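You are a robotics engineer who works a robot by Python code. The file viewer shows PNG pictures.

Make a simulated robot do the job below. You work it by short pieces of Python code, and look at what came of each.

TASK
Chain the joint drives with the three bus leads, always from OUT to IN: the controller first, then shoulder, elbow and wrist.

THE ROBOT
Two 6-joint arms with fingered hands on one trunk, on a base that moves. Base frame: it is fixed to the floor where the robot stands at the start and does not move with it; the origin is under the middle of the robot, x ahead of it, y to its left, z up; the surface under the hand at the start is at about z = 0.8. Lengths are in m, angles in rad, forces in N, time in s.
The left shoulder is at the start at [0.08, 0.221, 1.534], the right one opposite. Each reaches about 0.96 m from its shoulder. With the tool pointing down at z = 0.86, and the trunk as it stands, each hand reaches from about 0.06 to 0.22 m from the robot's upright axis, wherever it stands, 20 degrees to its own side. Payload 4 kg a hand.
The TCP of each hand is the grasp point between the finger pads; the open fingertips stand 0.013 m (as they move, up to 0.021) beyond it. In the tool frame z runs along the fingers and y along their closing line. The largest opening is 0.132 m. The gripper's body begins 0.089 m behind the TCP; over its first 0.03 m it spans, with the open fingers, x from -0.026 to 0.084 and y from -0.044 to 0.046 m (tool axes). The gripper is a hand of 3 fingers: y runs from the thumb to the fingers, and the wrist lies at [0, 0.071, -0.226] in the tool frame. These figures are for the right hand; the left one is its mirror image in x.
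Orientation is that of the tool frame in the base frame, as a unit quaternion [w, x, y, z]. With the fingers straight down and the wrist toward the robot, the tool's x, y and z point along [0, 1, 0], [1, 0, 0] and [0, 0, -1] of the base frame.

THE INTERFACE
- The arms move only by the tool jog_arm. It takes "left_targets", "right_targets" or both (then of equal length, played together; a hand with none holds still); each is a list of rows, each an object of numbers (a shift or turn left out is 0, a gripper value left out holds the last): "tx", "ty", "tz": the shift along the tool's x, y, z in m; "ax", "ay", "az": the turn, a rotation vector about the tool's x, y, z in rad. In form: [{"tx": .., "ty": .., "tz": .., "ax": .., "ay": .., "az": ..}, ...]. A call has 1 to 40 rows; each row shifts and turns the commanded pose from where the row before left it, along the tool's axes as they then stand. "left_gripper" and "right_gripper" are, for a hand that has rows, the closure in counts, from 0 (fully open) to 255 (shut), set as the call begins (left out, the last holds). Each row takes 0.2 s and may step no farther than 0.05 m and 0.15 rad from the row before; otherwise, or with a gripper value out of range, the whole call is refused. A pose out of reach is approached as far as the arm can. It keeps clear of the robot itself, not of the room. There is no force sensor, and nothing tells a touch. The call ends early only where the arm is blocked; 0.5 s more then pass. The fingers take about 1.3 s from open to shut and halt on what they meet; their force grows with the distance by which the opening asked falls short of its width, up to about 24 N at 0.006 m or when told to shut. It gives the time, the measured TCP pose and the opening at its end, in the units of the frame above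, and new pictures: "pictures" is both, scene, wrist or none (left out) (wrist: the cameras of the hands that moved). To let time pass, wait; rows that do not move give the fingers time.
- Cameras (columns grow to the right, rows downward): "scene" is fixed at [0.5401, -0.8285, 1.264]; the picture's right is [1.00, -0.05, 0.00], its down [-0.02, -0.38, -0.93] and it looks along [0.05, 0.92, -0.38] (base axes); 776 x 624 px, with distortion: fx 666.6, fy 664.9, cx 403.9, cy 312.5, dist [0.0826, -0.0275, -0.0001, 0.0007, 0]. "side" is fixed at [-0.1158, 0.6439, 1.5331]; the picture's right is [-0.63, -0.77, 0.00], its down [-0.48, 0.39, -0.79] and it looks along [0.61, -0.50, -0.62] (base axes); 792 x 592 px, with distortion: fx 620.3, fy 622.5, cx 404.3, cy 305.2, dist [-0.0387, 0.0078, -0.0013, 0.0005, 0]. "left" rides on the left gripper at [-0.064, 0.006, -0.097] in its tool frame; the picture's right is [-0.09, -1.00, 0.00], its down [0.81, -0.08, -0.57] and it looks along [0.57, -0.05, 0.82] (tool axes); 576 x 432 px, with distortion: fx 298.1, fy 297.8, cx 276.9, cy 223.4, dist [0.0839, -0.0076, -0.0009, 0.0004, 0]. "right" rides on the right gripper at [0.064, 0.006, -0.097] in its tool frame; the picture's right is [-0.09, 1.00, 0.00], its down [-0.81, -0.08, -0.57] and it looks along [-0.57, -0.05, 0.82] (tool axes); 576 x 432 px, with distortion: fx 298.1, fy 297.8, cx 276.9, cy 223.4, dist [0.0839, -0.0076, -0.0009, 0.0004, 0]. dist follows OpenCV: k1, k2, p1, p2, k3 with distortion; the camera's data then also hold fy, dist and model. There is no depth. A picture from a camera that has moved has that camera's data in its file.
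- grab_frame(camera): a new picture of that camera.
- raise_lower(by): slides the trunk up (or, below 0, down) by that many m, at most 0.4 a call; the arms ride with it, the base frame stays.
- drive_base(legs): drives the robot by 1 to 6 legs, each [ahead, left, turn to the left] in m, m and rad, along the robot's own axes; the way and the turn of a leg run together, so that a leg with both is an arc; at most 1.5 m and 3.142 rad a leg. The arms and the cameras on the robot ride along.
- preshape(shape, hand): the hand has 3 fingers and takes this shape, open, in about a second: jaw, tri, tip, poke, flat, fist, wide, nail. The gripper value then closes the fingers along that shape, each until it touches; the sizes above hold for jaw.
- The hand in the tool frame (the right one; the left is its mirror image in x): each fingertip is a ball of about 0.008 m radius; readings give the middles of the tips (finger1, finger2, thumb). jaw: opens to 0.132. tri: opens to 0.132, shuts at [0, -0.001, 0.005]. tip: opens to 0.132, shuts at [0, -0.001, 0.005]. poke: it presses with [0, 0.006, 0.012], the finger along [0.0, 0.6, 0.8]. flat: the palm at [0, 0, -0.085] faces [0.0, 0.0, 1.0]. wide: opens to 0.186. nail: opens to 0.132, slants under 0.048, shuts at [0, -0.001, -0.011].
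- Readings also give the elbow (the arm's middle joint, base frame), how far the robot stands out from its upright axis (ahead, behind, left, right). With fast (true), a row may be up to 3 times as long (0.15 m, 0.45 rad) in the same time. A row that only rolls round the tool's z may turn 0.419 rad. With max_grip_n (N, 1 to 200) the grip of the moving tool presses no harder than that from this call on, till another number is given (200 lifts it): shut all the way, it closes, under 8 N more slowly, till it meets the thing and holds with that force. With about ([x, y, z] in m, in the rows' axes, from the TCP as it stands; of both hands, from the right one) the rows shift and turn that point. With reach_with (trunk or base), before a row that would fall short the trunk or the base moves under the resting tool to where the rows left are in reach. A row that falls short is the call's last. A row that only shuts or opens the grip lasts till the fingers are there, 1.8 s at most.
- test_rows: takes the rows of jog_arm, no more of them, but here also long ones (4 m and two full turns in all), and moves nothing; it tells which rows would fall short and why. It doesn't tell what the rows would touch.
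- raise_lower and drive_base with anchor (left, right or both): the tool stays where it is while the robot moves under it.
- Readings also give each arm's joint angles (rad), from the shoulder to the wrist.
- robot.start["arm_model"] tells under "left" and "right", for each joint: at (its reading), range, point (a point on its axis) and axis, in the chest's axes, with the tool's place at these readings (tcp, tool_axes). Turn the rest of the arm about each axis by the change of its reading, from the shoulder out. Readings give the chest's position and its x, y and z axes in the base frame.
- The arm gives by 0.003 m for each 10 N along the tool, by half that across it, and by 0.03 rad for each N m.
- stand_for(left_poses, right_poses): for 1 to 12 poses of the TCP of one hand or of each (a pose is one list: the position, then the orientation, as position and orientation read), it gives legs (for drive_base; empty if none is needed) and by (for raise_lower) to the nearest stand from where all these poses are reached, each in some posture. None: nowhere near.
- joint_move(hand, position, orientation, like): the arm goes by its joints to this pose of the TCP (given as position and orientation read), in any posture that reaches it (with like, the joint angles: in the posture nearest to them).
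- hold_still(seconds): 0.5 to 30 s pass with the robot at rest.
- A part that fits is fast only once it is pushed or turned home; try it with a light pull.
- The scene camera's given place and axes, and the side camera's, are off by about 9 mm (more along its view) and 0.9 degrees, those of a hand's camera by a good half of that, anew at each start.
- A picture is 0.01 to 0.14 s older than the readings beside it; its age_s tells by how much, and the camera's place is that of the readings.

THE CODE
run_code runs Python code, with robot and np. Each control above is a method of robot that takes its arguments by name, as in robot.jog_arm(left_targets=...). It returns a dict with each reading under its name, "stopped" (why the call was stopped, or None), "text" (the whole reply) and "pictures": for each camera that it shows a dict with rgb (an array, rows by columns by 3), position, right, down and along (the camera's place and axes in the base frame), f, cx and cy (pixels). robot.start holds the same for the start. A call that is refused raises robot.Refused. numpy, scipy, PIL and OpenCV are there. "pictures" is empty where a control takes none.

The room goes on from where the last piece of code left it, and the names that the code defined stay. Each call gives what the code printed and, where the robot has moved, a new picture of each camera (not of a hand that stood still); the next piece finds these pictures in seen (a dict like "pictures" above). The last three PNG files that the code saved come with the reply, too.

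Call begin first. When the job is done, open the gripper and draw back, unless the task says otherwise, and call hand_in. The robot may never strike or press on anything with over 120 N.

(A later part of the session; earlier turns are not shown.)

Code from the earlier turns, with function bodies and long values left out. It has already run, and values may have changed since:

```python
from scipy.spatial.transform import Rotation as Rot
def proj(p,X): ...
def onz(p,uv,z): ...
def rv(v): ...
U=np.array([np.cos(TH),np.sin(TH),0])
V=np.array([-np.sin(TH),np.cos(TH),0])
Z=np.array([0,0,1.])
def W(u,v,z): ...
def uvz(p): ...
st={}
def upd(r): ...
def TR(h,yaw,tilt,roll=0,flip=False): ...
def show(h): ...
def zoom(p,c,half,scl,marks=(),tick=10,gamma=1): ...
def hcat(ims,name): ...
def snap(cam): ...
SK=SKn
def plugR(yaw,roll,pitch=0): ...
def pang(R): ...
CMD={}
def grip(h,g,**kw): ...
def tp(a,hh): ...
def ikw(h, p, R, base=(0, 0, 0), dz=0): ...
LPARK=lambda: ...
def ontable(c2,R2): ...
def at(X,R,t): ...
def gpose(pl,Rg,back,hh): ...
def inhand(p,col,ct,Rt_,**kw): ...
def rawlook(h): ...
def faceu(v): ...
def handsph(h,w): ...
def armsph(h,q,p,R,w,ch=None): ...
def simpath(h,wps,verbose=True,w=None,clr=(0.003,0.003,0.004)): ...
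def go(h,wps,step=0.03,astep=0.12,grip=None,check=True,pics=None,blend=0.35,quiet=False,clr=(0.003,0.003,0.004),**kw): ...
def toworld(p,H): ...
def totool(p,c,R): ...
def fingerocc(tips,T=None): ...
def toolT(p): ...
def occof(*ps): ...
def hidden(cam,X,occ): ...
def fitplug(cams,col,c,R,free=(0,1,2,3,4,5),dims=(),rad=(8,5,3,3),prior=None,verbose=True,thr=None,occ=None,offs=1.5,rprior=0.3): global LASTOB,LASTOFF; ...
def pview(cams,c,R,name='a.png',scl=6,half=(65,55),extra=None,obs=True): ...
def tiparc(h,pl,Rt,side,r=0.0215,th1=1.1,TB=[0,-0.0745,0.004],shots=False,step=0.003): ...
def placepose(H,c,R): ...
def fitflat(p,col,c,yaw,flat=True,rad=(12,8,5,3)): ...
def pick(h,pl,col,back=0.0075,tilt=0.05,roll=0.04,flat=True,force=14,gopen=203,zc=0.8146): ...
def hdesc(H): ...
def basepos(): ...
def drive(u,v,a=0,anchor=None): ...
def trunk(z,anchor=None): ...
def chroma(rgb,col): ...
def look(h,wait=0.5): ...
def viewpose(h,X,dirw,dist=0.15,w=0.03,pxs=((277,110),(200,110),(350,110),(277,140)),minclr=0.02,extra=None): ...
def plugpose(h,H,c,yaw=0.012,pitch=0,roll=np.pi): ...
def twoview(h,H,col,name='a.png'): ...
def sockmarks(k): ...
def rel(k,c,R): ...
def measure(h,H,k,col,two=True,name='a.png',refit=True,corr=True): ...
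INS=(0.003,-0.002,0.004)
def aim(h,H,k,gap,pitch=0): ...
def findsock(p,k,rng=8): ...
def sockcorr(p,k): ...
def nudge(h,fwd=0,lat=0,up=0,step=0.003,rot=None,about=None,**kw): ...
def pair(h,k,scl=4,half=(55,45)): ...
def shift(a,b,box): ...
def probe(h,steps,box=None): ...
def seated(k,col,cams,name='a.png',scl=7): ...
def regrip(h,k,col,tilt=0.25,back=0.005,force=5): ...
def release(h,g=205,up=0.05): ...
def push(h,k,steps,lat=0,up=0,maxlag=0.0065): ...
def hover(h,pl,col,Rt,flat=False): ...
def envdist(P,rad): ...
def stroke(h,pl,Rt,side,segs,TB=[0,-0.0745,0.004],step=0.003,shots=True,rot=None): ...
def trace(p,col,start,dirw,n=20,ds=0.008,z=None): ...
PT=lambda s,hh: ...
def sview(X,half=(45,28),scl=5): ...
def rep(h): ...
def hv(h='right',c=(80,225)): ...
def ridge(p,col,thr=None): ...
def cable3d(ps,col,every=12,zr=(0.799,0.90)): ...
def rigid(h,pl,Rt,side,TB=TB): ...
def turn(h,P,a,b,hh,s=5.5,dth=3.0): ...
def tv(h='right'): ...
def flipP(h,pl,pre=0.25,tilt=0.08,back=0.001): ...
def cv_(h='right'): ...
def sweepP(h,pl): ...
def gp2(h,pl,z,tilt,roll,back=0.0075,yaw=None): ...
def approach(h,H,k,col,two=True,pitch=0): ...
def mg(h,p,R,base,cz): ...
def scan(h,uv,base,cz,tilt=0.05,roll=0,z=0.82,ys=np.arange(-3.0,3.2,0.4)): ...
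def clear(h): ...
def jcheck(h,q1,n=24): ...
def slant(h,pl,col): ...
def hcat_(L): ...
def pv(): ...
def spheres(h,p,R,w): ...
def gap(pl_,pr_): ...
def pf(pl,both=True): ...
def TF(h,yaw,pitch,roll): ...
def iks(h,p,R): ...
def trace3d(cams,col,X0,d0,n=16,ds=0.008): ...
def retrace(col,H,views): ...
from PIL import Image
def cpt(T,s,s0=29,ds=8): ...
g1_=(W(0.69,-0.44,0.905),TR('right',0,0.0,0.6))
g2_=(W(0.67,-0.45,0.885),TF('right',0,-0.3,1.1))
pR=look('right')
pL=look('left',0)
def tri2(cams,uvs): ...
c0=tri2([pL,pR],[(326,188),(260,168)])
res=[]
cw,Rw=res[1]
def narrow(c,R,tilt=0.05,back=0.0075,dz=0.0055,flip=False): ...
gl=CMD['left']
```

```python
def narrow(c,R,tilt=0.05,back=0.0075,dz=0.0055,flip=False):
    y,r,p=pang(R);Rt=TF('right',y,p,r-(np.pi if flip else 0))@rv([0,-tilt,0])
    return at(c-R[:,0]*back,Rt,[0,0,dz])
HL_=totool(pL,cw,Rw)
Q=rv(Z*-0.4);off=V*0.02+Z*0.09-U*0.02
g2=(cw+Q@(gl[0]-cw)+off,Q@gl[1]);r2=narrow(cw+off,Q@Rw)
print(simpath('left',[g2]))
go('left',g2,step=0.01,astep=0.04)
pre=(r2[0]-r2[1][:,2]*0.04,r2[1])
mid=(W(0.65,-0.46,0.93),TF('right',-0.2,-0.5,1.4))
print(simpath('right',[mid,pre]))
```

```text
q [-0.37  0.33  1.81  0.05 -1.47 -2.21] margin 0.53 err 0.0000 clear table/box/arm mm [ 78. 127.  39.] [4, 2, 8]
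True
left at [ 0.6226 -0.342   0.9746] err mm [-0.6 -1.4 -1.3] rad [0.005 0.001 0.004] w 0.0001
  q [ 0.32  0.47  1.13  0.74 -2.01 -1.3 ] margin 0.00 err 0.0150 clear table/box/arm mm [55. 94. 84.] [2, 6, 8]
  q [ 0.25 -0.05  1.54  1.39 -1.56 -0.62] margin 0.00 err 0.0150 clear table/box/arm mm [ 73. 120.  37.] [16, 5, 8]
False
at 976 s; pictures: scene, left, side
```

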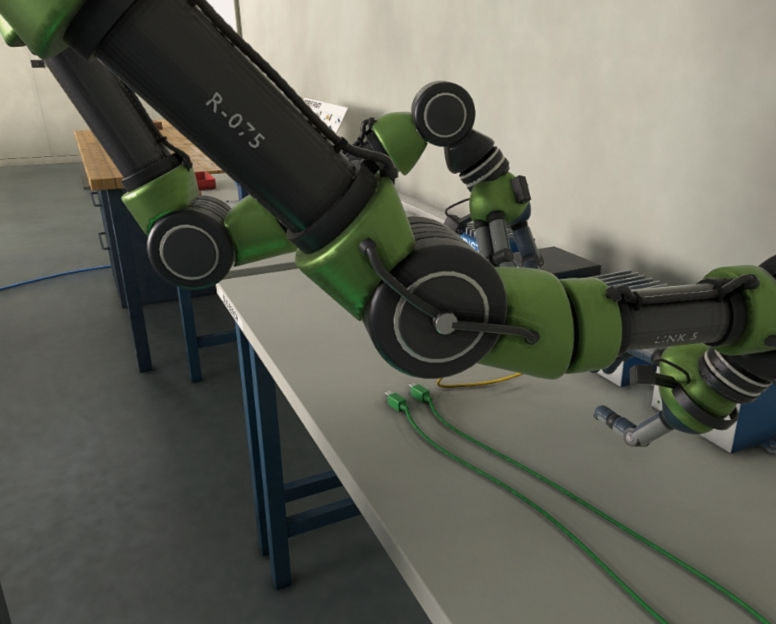

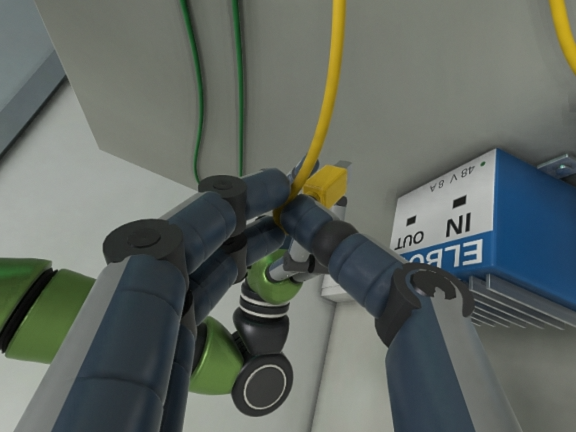

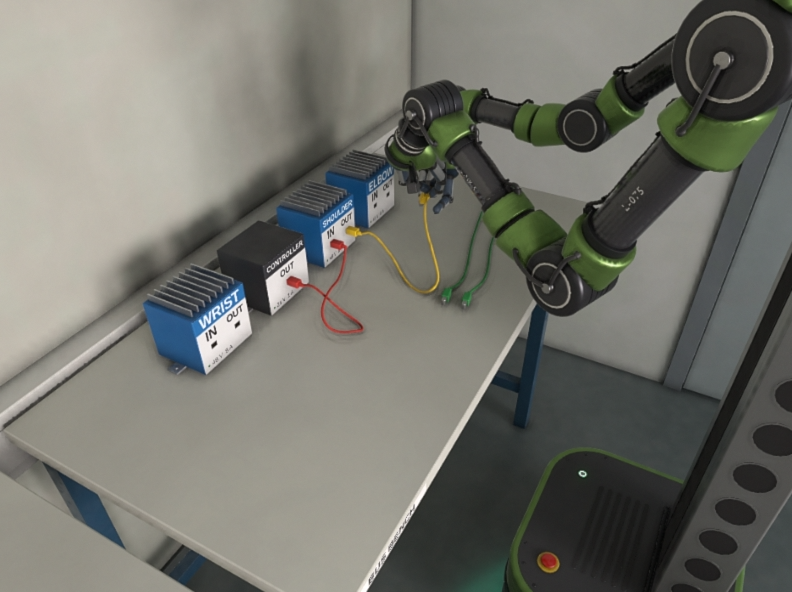

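```python
ok=None
for mid in [(W(0.66,-0.44,0.90),TF('right',-0.3,-0.3,1.4)),(W(0.66,-0.43,0.90),TF('right',-0.4,-0.4,1.5)),(W(0.65,-0.43,0.905),TF('right',-0.45,-0.5,1.6))]:
    if simpath('right',[mid,pre]): ok=mid;break
if ok:
    go('right',[ok,pre],step=0.012,astep=0.07);upd(robot.hold_still(seconds=1.5))
    pL=look('left');pR=look('right',0);cw,Rw=toworld(pL,HL_)
    cw,Rw=fitplug([pL,pR],'y',cw,Rw,occ=occof(pL,pR),rad=(10,8,5,3,3));pview([pL,pR],cw,Rw,'a.png',half=(55,55),scl=6)
    hdesc(totool(pR,cw,Rw))
```

```text
q [ 0.29  0.36  1.24  0.73 -1.81 -1.35] margin 0.11 err 0.0000 clear table/box/arm mm [50. 94. 79.] [2, 6, 8]
  q [ 0.25 -0.05  1.54  1.39 -1.56 -0.62] margin 0.11 err 0.0000 clear table/box/arm mm [ 52. 113.  37.] [2, 5, 8]
right at [ 0.6126 -0.3946  0.9314] err mm [-0.6  0.8 -1.3] rad [-0.006  0.002  0.004] w 0.0358
fit n [39, 68] med 0.19 c [ 0.6489 -0.3654  0.9338] yaw,roll,pitch [-0.417  2.018 -1.036] {} sig [0.0007 0.0013 0.0009 0.0137 0.0076 0.0152] off [-3.7 -0.7  0.1 -3. ]
in hand c [-7.2 -1.4 43.4] axis [-0.998 -0.048  0.047] wide [-0.048  0.999  0.004]
at 984 s; pictures: scene, right, side, a.png
```

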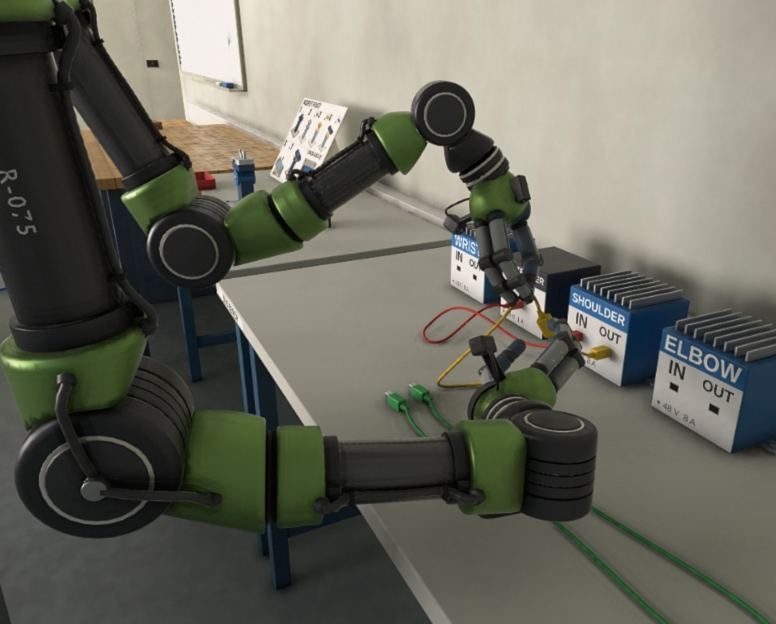

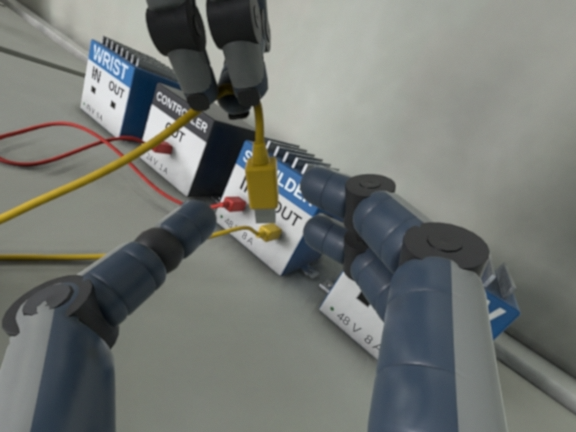

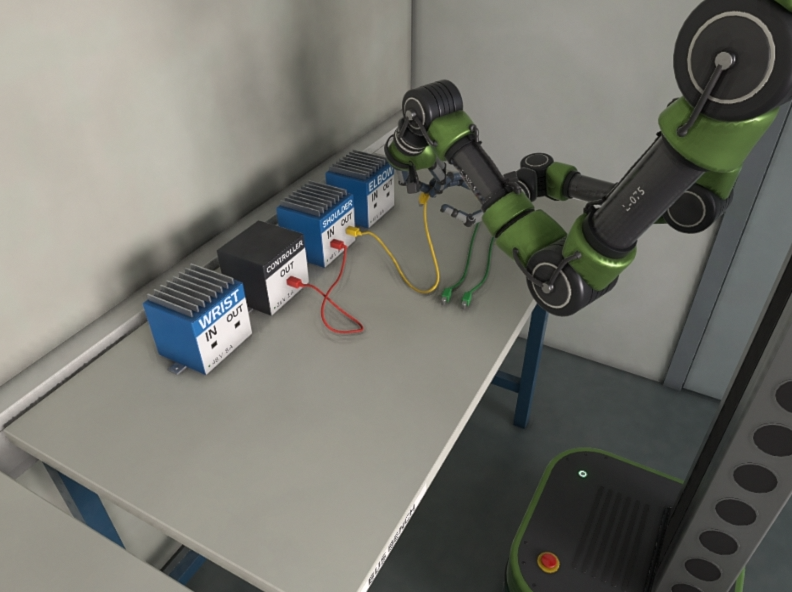

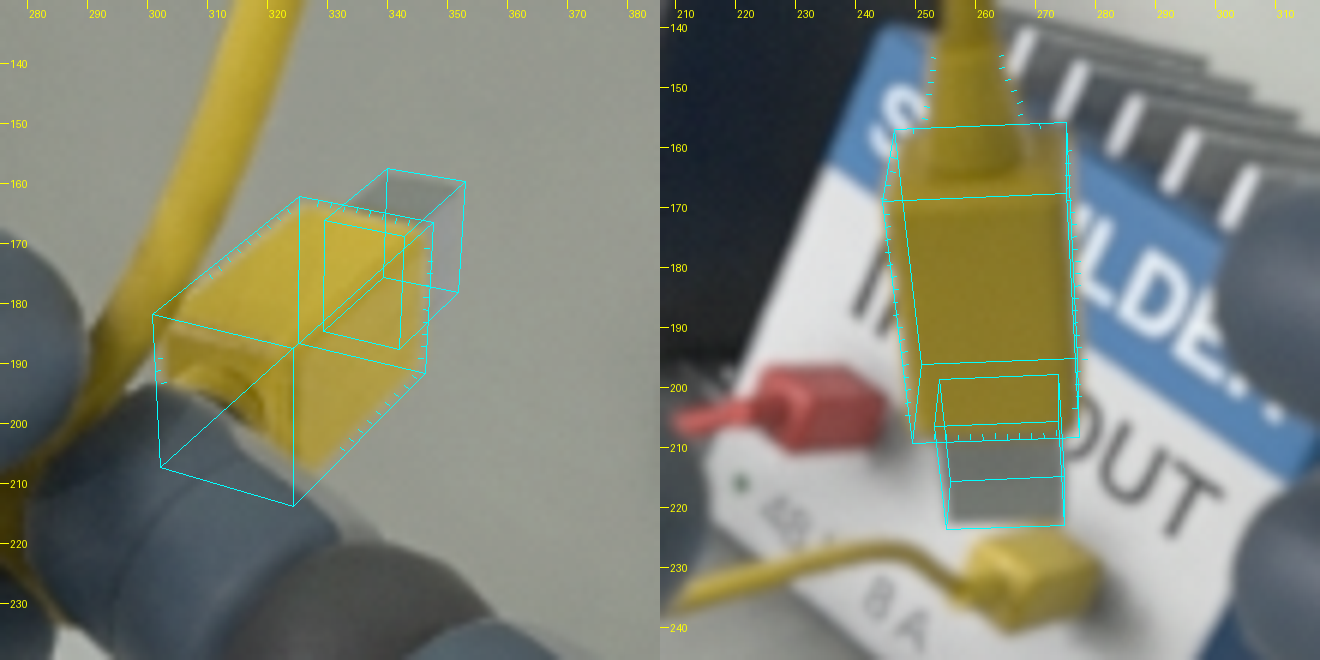

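```python
def hang(h,col,HO,name='a.png',rad=(8,5,3,3),wait=1.0):
    o='left' if h=='right' else 'right'
    upd(robot.hold_still(seconds=wait));pO=look(o,0);pH=look(h,0);c,R=toworld(pO,HO)
    c,R=fitplug([pO,pH],col,c,R,occ=occof(pO,pH),rad=rad);pview([pO,pH],c,R,name,half=(55,55),scl=6)
    HO2=totool(pO,c,R);dep=(c-pH['position'])@np.array(pH['along']);of=LASTOFF[1]
    c2=c+(np.array(pH['right'])*of[0]+np.array(pH['down'])*of[1])*dep/298
    H=totool(pH,c2,R);hdesc(H);return H,HO2,pH
def servo(h,H,tc,tilt=0.05,rot=True,**kw):
    # move tool so that the plug gets to tc in the tool frame, axis -x (right) with a back-tilt
    sg=1 if h=='right' else -1
    ax=np.array([-sg*np.cos(tilt),0,np.sin(tilt)]);wd=np.array([0,np.sign(H[1][1,1]),0.]);Rd=np.c_[ax,wd,np.cross(ax,wd)]
    dR=H[1]@Rd.T if rot else np.eye(3);dp=H[0]-dR@np.array(tc);p_,R_=CMD[h]
    print('servo dp',np.round(dp*1000,1),'dR',np.round(Rot.from_matrix(dR).as_rotvec(),3))
    return go(h,(p_+R_@dp,R_@dR),blend=0,**kw)
HR,HL_,pR=hang('right','y',HL_)
servo('right',HR,[-0.0075,-0.0005,0.022],step=0.007,astep=0.03)
HR,HL_,pR=hang('right','y',HL_)
servo('right',HR,[-0.0075,-0.0005,0.006],step=0.005,astep=0.03)
HR,HL_,pR=hang('right','y',HL_)
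```

```text
fit n [39, 68] med 0.2 c [ 0.6489 -0.3654  0.9337] yaw,roll,pitch [-0.426  2.005 -1.039] {} sig [0.0007 0.0013 0.0009 0.0137 0.0076 0.0153] off [-3.6 -0.7  0.1 -3.1]
in hand c [-5.8 -1.2 44.4] axis [-0.998 -0.049  0.041] wide [-0.048  0.999  0.008]
servo dp [ 1.8 -0.2 22.5] dR [ 0.008 -0.008  0.048]
right at [ 0.629  -0.3794  0.9368] err mm [ 0.6  0.2 -1. ] rad [-0.    -0.001 -0.   ] w 0.0358
fit n [40, 72] med 0.2 c [ 0.6493 -0.3645  0.9334] yaw,roll,pitch [-0.411  2.033 -1.035] {} sig [0.0006 0.0008 0.0005 0.012  0.0067 0.0137] off [-5.2  0.2 -1.1 -0.5]
in hand c [-8.1 -1.2 22.9] axis [-0.998  0.     0.058] wide [-0.     1.    -0.008]
servo dp [-0.6 -0.8 16.8] dR [-0.008  0.008  0.   ]
right at [ 0.64   -0.366   0.9397] err mm [-0.6  2.1 -0.1] rad [-0.002  0.003  0.003] w 0.0358
fit n [39, 73] med 0.24 c [ 0.6486 -0.3656  0.9334] yaw,roll,pitch [-0.396  2.037 -1.034] {} sig [0.0005 0.0006 0.0004 0.0117 0.0061 0.0139] off [-3.3 -0.2 -0.2 -0.2]
in hand c [-8.9  0.   5.1] axis [-0.998 -0.001  0.06 ] wide [-0.     1.     0.004]
at 989 s; pictures: scene, right, side, a.png
```

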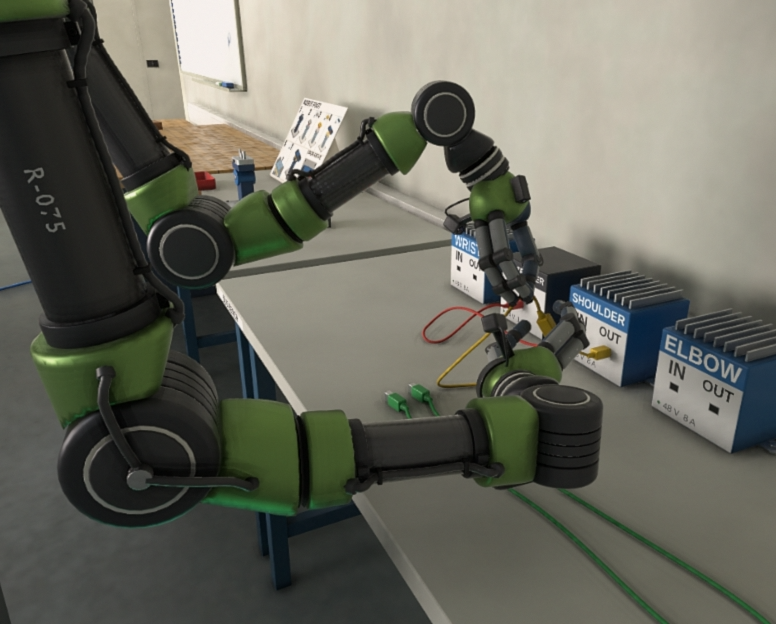

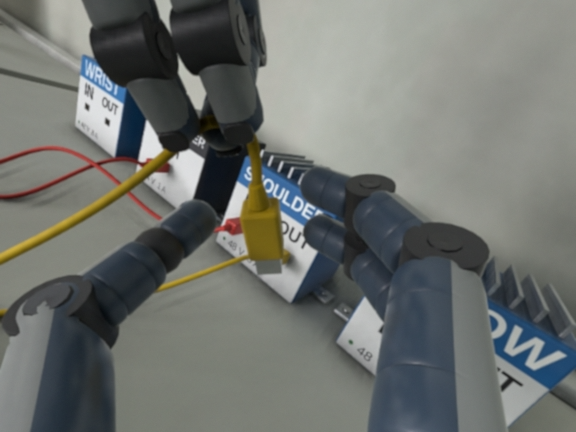

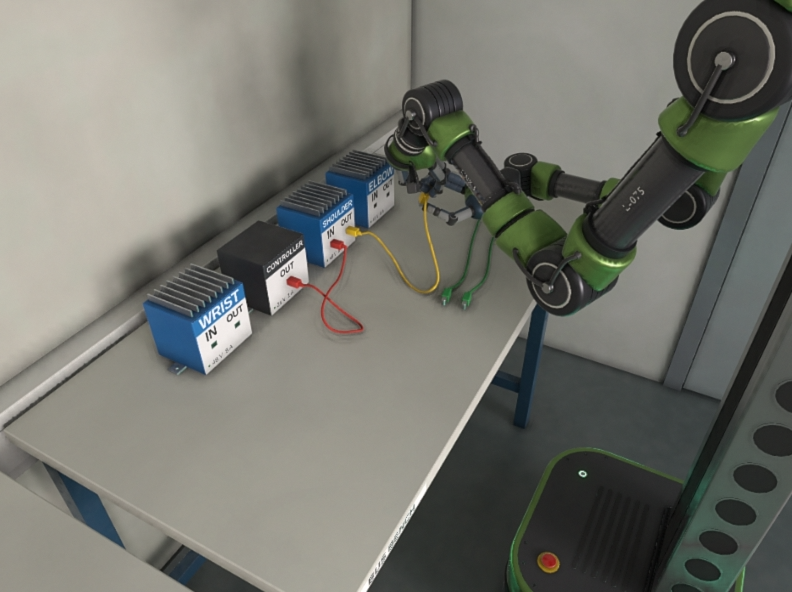

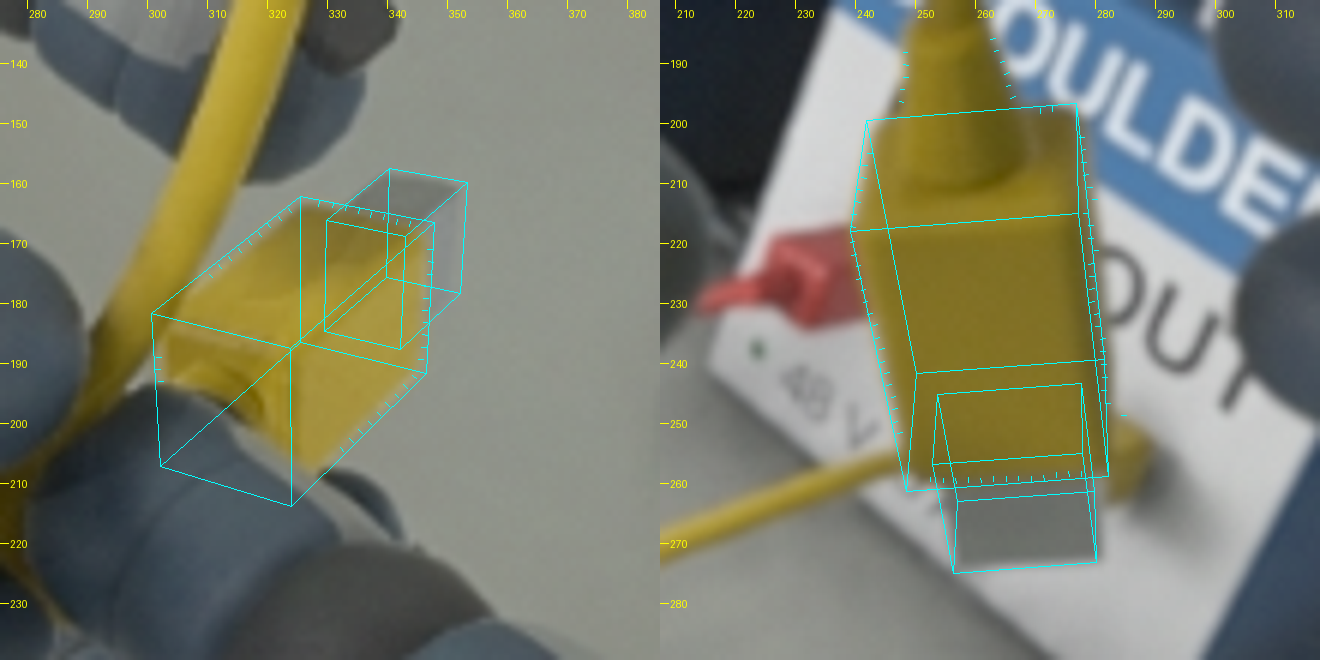

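```python
servo('right',HR,[-0.0072,-0.0005,0.006],rot=False,step=0.002)
HR,HL_,pR=hang('right','y',HL_);ims=[cv_('right')]
grip('right',212);ims.append(cv_('right'))
grip('right',255,max_grip_n=6);upd(robot.hold_still(seconds=0.6));ims.append(cv_('right'))
grip('right',255,max_grip_n=14);upd(robot.hold_still(seconds=0.6));ims.append(cv_('right'))
hcat(ims,'b.png')
HR,HL_,pR=hang('right','y',HL_,wait=0.5)
```

```text
servo dp [-1.7  0.5 -0.9] dR [0. 0. 0.]
right at [ 0.6421 -0.3683  0.9384] err mm [ 1.2  1.2 -0. ] rad [-0.001  0.004  0.001] w 0.0358
fit n [39, 78] med 0.24 c [ 0.6488 -0.3647  0.9337] yaw,roll,pitch [-0.406  2.014 -1.042] {} sig [0.0005 0.0007 0.0005 0.0128 0.0067 0.0143] off [-4.4 -0.  -0.9 -0.6]
in hand c [-6.6 -0.5  6.2] axis [-0.999 -0.004  0.05 ] wide [-0.003  1.     0.019]
grip 212 w 0.0223 [[0.0121, 0.0188, 0.0047], [-0.0125, 0.0182, 0.0038], [0.0, -0.0178, 0.0034]]
grip 255 w 0.0105 [[0.0122, 0.0126, 0.0052], [-0.0124, 0.0135, 0.0059], [-0.0005, -0.0152, 0.004]]
grip 255 w 0.0111 [[0.0115, 0.0112, 0.0049], [-0.012, 0.0118, 0.0054], [0.0007, -0.0142, 0.0032]]
fit n [25, 64] med 0.39 c [ 0.6483 -0.3644  0.9327] yaw,roll,pitch [-0.389  2.043 -1.122] {} sig [0.0007 0.0008 0.0005 0.016  0.0092 0.0214] off [-4.1 -0.1  0.4 -0.1]
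in hand c [-7.6 -0.8  5.6] axis [-0.997 -0.08   0.021] wide [-0.08   0.997  0.007]
at 996 s; pictures: scene, right, side, b.png, a.png
```

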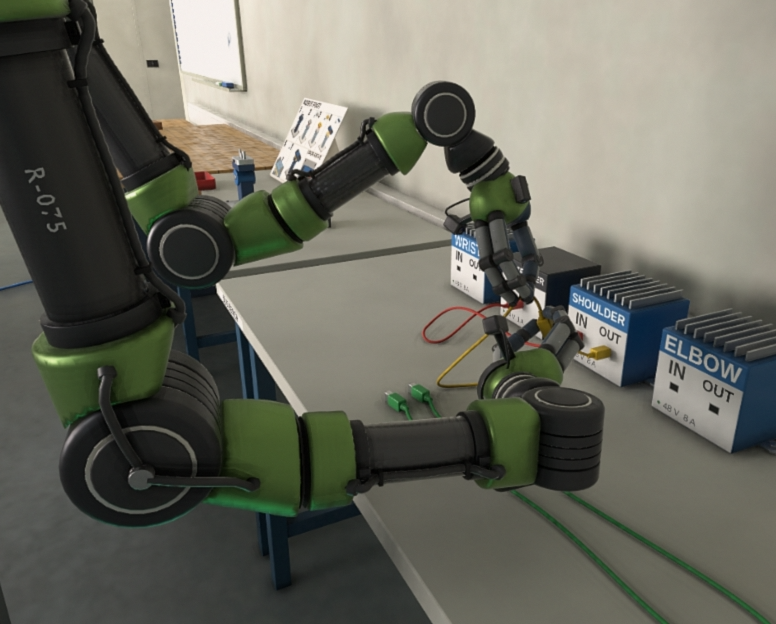

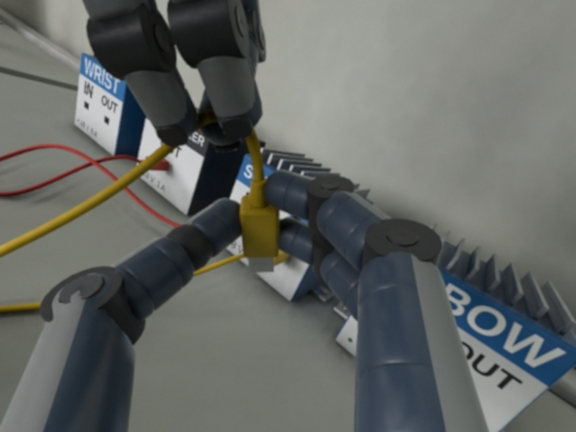

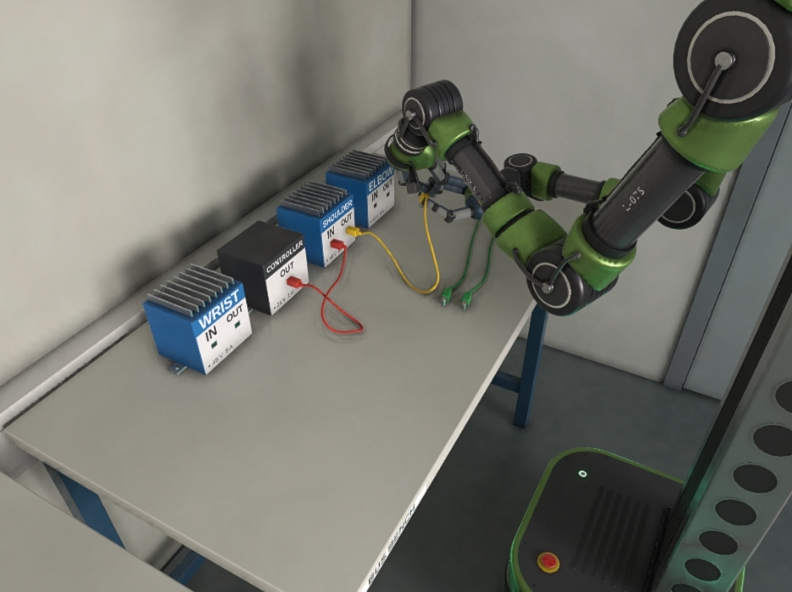

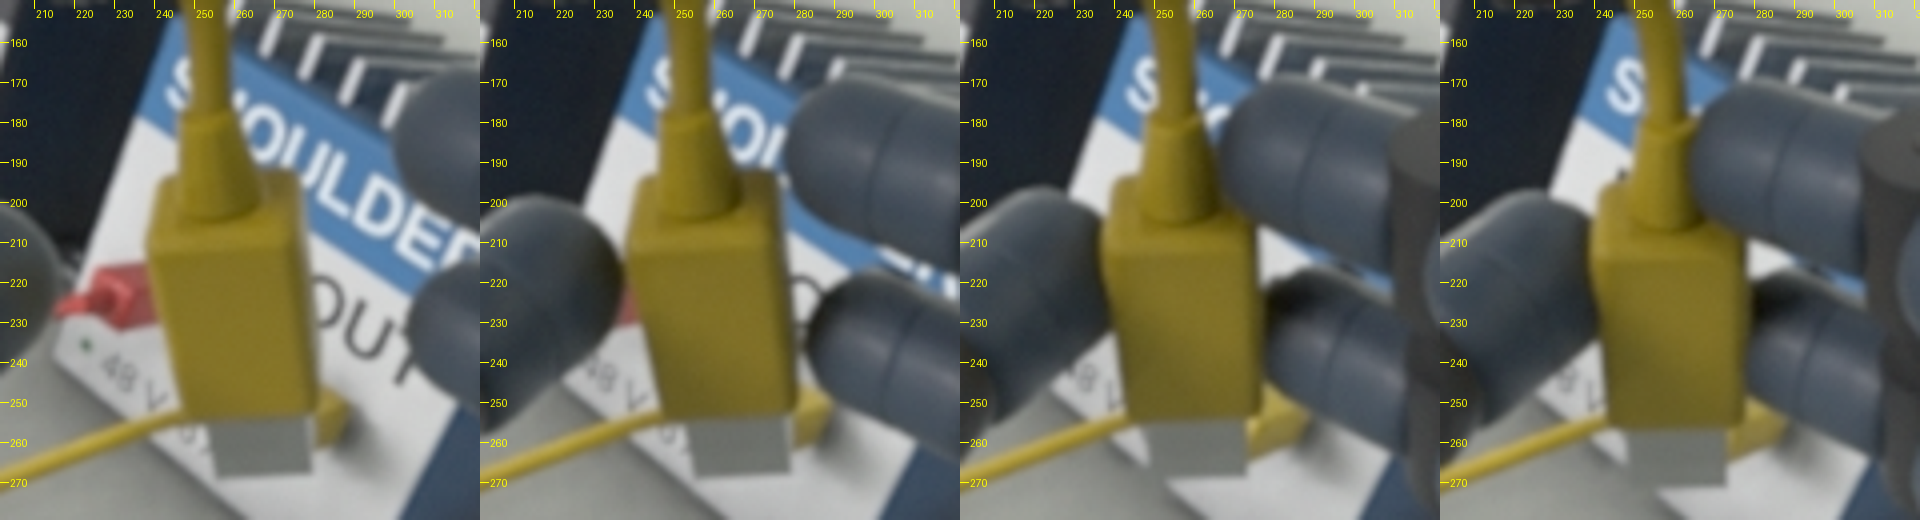

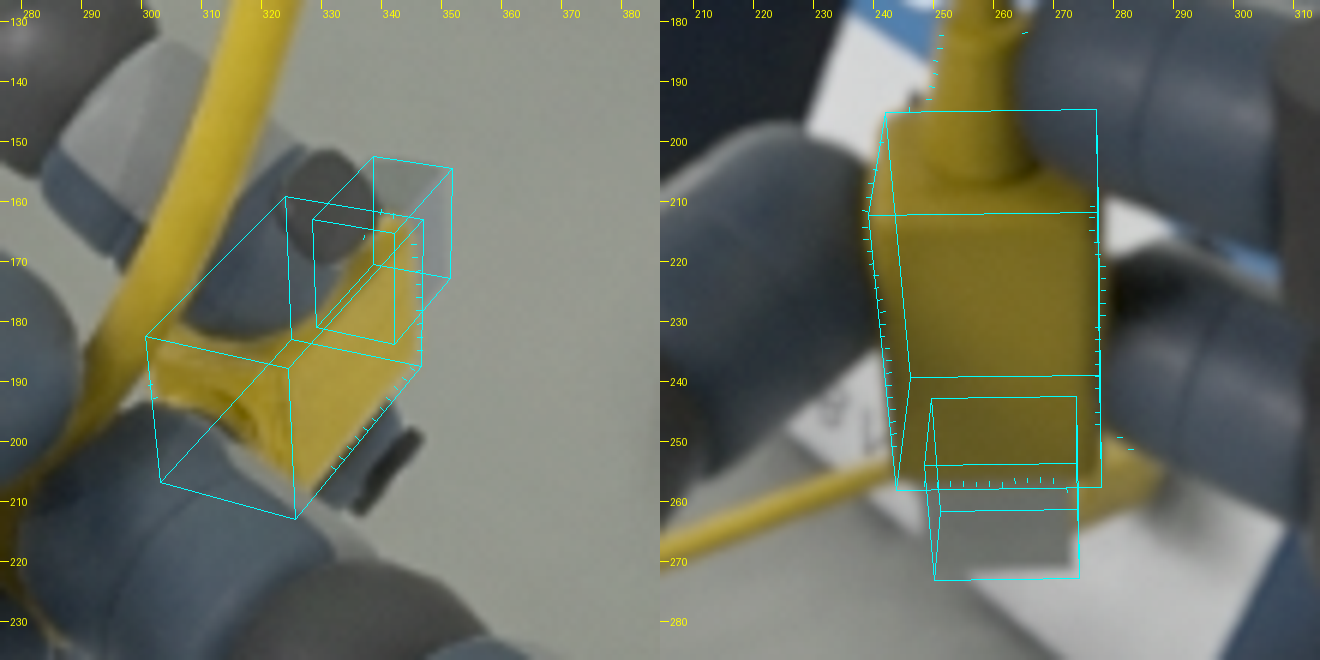

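```python
grip('left',205,max_grip_n=14);grip('left',150);upd(robot.hold_still(seconds=0.6))
p_,R_=CMD['left'];pL=look('left',0);ims=[Image.fromarray(pL['rgb'])]
go('left',(p_-R_[:,2]*0.06,R_),step=0.012)
pL=look('left');ims.append(Image.fromarray(pL['rgb']));ims.append(Image.fromarray(snap('right')['rgb']))
hcat(ims,'a.png')
```

```text
grip 205 w 0.027 [[-0.0121, 0.021, 0.0053], [0.0118, 0.0206, 0.0048], [0.0002, -0.0236, 0.0041]]
grip 150 w 0.0542 [[-0.0116, 0.0349, 0.0047], [0.0117, 0.0352, 0.0051], [-0.0004, -0.0366, 0.0042]]
left at [ 0.6275 -0.3073  1.0247] err mm [ 1.3 -0.6  0.2] rad [ 0.002 -0.001  0.003] w 0.0543
at 1000 s; pictures: scene, left, side, a.png
```

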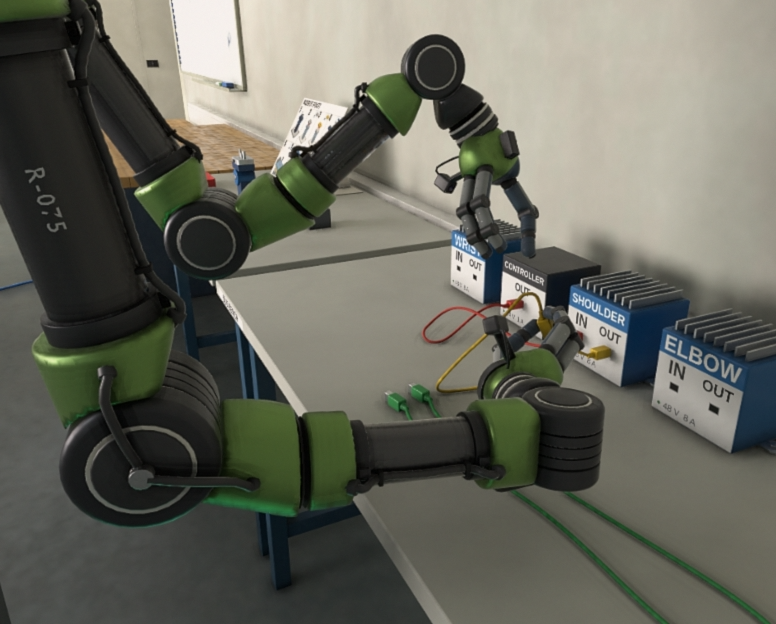

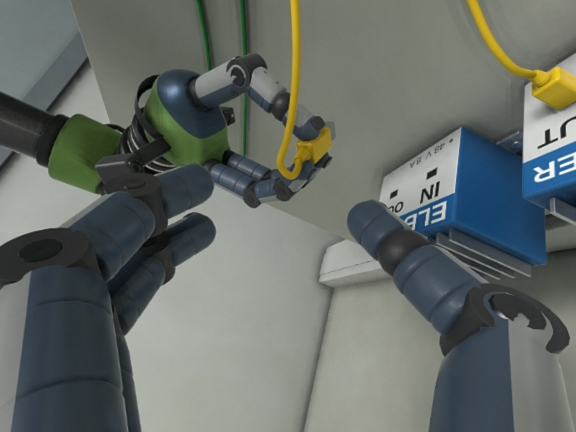

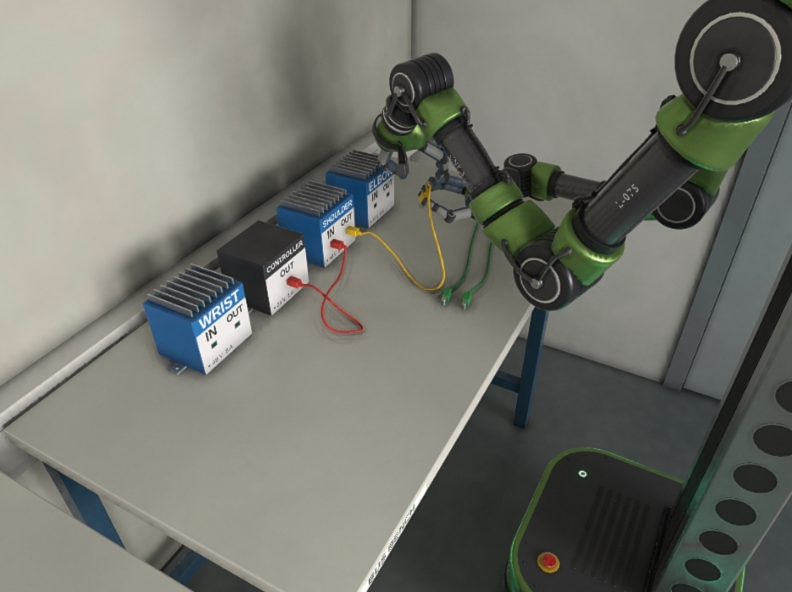

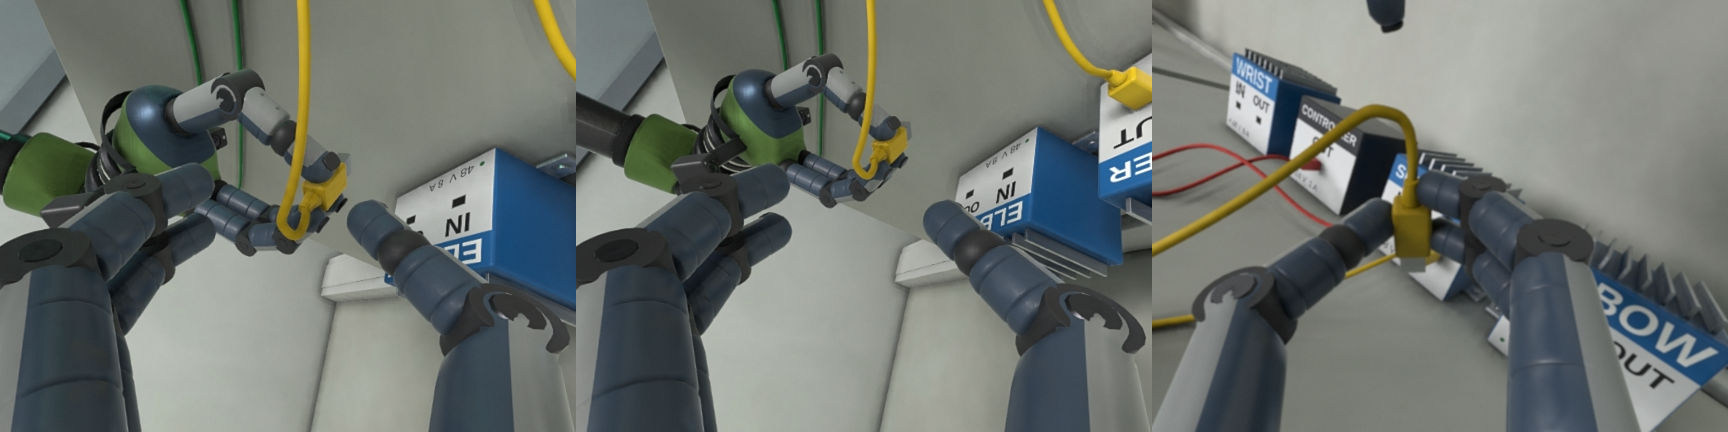

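```python
go('left',(W(0.64,-0.14,1.02),TR('left',-1.1,0.45,-0.1)),step=0.025,astep=0.08)
wps=[(W(0.655,-0.39,0.925),TF('right',-0.35,-0.4,1.5)),(W(0.67,-0.41,0.905),TF('right',-0.2,-0.1,0.9)),(W(0.68,-0.425,0.89),TF('right',-0.05,0.05,0.3)),(W(0.69,-0.429,0.875),TR('right',0.05,0.05,0.0))]
print(simpath('right',wps))
```

```text
left at [ 0.6402 -0.1413  1.0197] err mm [ 0.2 -1.3 -0.3] rad [-0.001  0.001 -0.004] w 0.0543
  q [ 0.22  0.29  1.35  0.87 -1.78 -1.14] margin 0.22 err 0.0000 clear table/box/arm mm [ 75. 119. 193.] [2, 5, 0]
  q [ 0.08  0.42  1.42  0.23 -1.91 -1.37] margin 0.10 err 0.0000 clear table/box/arm mm [ 76. 105. 215.] [2, 5, 8]
  q [-0.15  0.46  1.43 -0.42 -1.9  -1.5 ] margin 0.08 err 0.0000 clear table/box/arm mm [ 72.  99. 216.] [0, 5, 17]
  q [-0.26  0.51  1.28 -0.72 -1.84 -1.52] margin 0.08 err 0.0000 clear table/box/arm mm [ 59.  92. 151.] [8, 4, 17]
True
at 1002 s; pictures: scene, left, side
```

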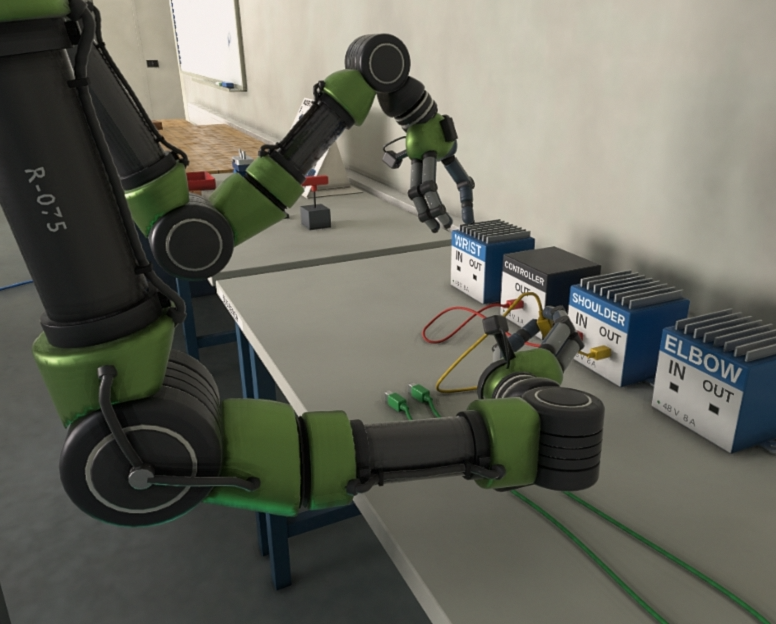

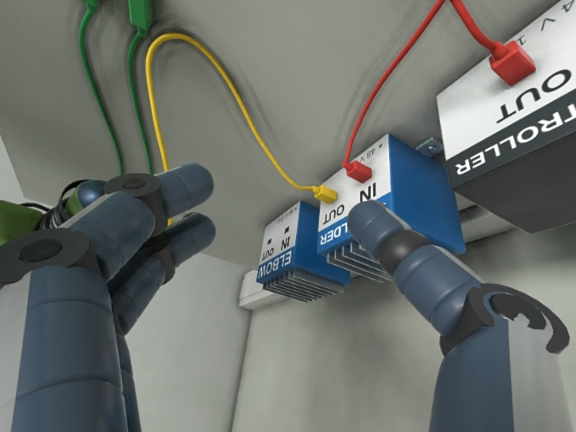

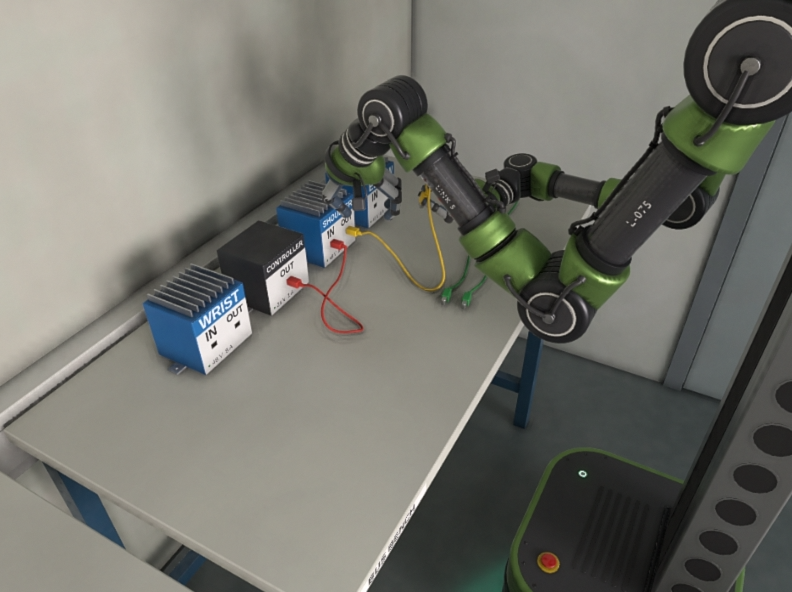

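```python
ims=[]
for w_ in wps:
    go('right',w_,step=0.012,astep=0.06,quiet=True);ims.append(zoom(snap('right'),(262,170),(120,130),2,gamma=0.8,tick=50))
hcat(ims,'a.png');print(st['right_grip_width'])
drive(0.06,SKv('eIN')+0.23 if 'SKv' in globals() else uvz(SK['eIN'])[1]+0.23,0,anchor='both');trunk(1.335,anchor='both');show('right');show('left')
```

```text
0.0111
base [ 0.0582 -0.1978  0.006 ] chest z 1.3694
chest z 1.3347
right uvz [ 0.6904 -0.4302  0.8749] z-axis [ 0.0496  0.0057 -0.9988] x [-0.9973 -0.0536 -0.0499] q [-0.108  0.468  1.463 -0.73  -1.84  -1.731] w 0.0111
left uvz [ 0.6393 -0.1411  1.0205] z-axis [ 0.1143 -0.4299 -0.8956] x [ 0.4443 -0.7842  0.4332] q [-0.234  0.363  2.063 -0.113 -1.71  -2.313] w 0.0543
at 1017 s; pictures: scene, right, side, a.png
```

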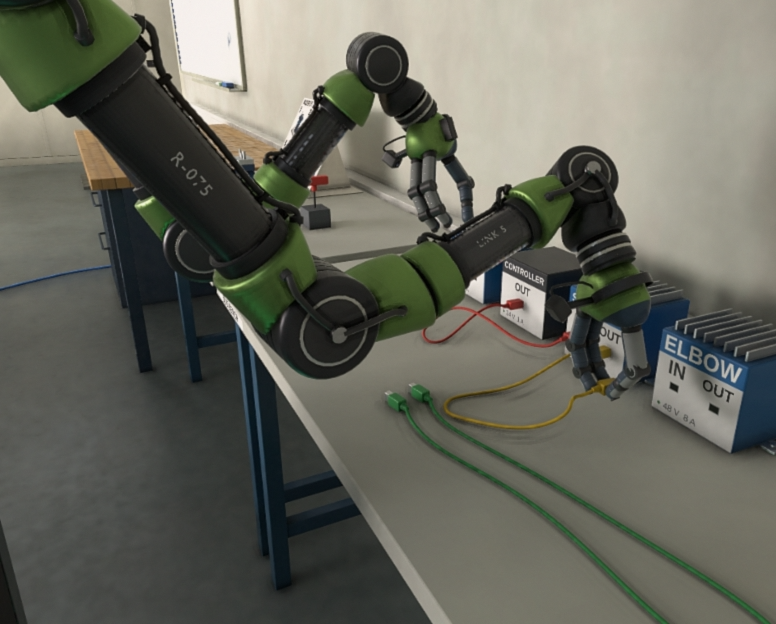

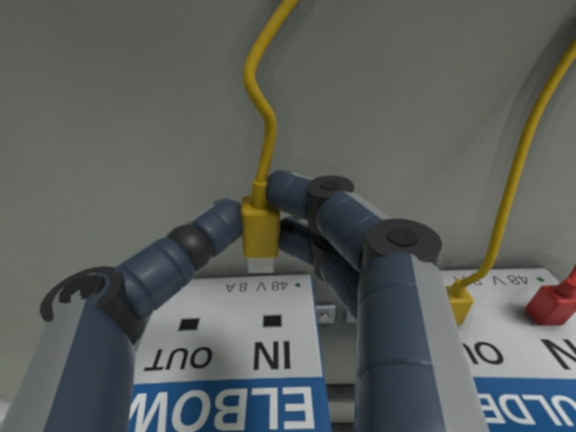

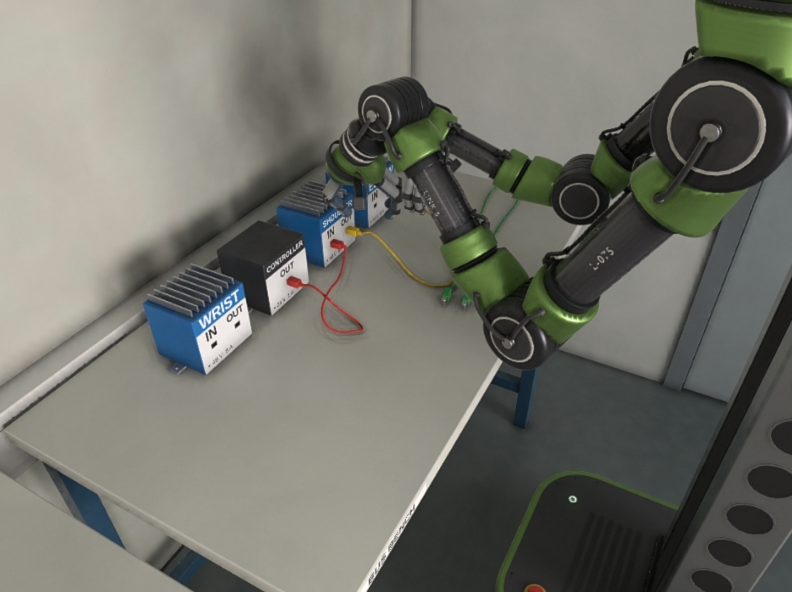

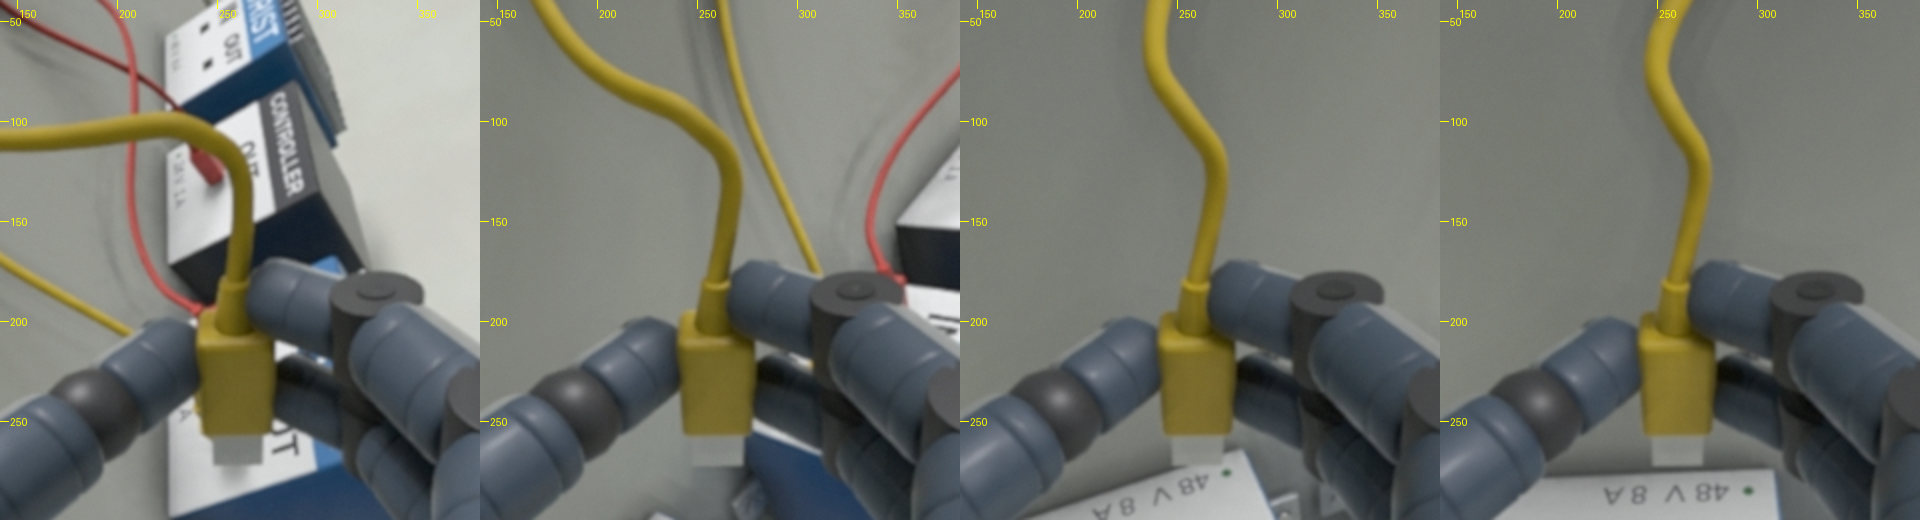

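```python
k='eIN';v_=uvz(SK[k])[1]
go('right',(W(0.70,v_,0.857),TR('right',0.08,0.03,0.0)),step=0.01)
vw=(W(0.675,v_+0.11,0.882),TR('left',-1.5,0.55))
mid=(W(0.66,v_+0.17,0.93),TR('left',-1.4,0.55))
print(simpath('left',[mid,vw],w=0.132))
go('left',[mid,vw],grip=0,step=0.02)
HR,pL,pR=twoview('right',HR,'y')
print(simpath('right',[aim('right',HR,k,-0.014,0)],clr=INS))
```

```text
right at [ 0.7003 -0.4286  0.8564] err mm [ 0.3  0.7 -0.6] rad [0.003 0.003 0.   ] w 0.0111
  q [-0.39  0.31  1.77  0.   -1.22 -2.38] margin 0.34 err 0.0003 clear table/box/arm mm [109.  58.  89.] [4, 0, 10]
  q [-0.46  0.39  1.5   0.03 -1.03 -2.41] margin 0.34 err 0.0003 clear table/box/arm mm [61. 42. 40.] [4, 0, 0]
True
left at [ 0.6747 -0.3204  0.8819] err mm [-0.3 -1.  -0.1] rad [0.001 0.    0.004] w 0.1313
fit n [4, 50] med 0.17 c [ 0.7104 -0.4284  0.8501] yaw,roll,pitch [-0.021  0.002 -0.009] {} sig [0.0007 0.0004 0.0006 0.0372 0.049  0.0073] off [-0.   0.6  0.1 -0.1]
in hand c [-8.6 -0.8  6.3] axis [-0.994 -0.103  0.035] wide [-0.103  0.995  0.005]
  q [ 0.13  0.45  0.53  2.54 -1.81 -1.78] margin 0.06 err 0.2219 clear table/box/arm mm [-240.   -6.   57.] [17, 16, 6]
False
at 1022 s; pictures: scene, right, left, side, a.png
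```

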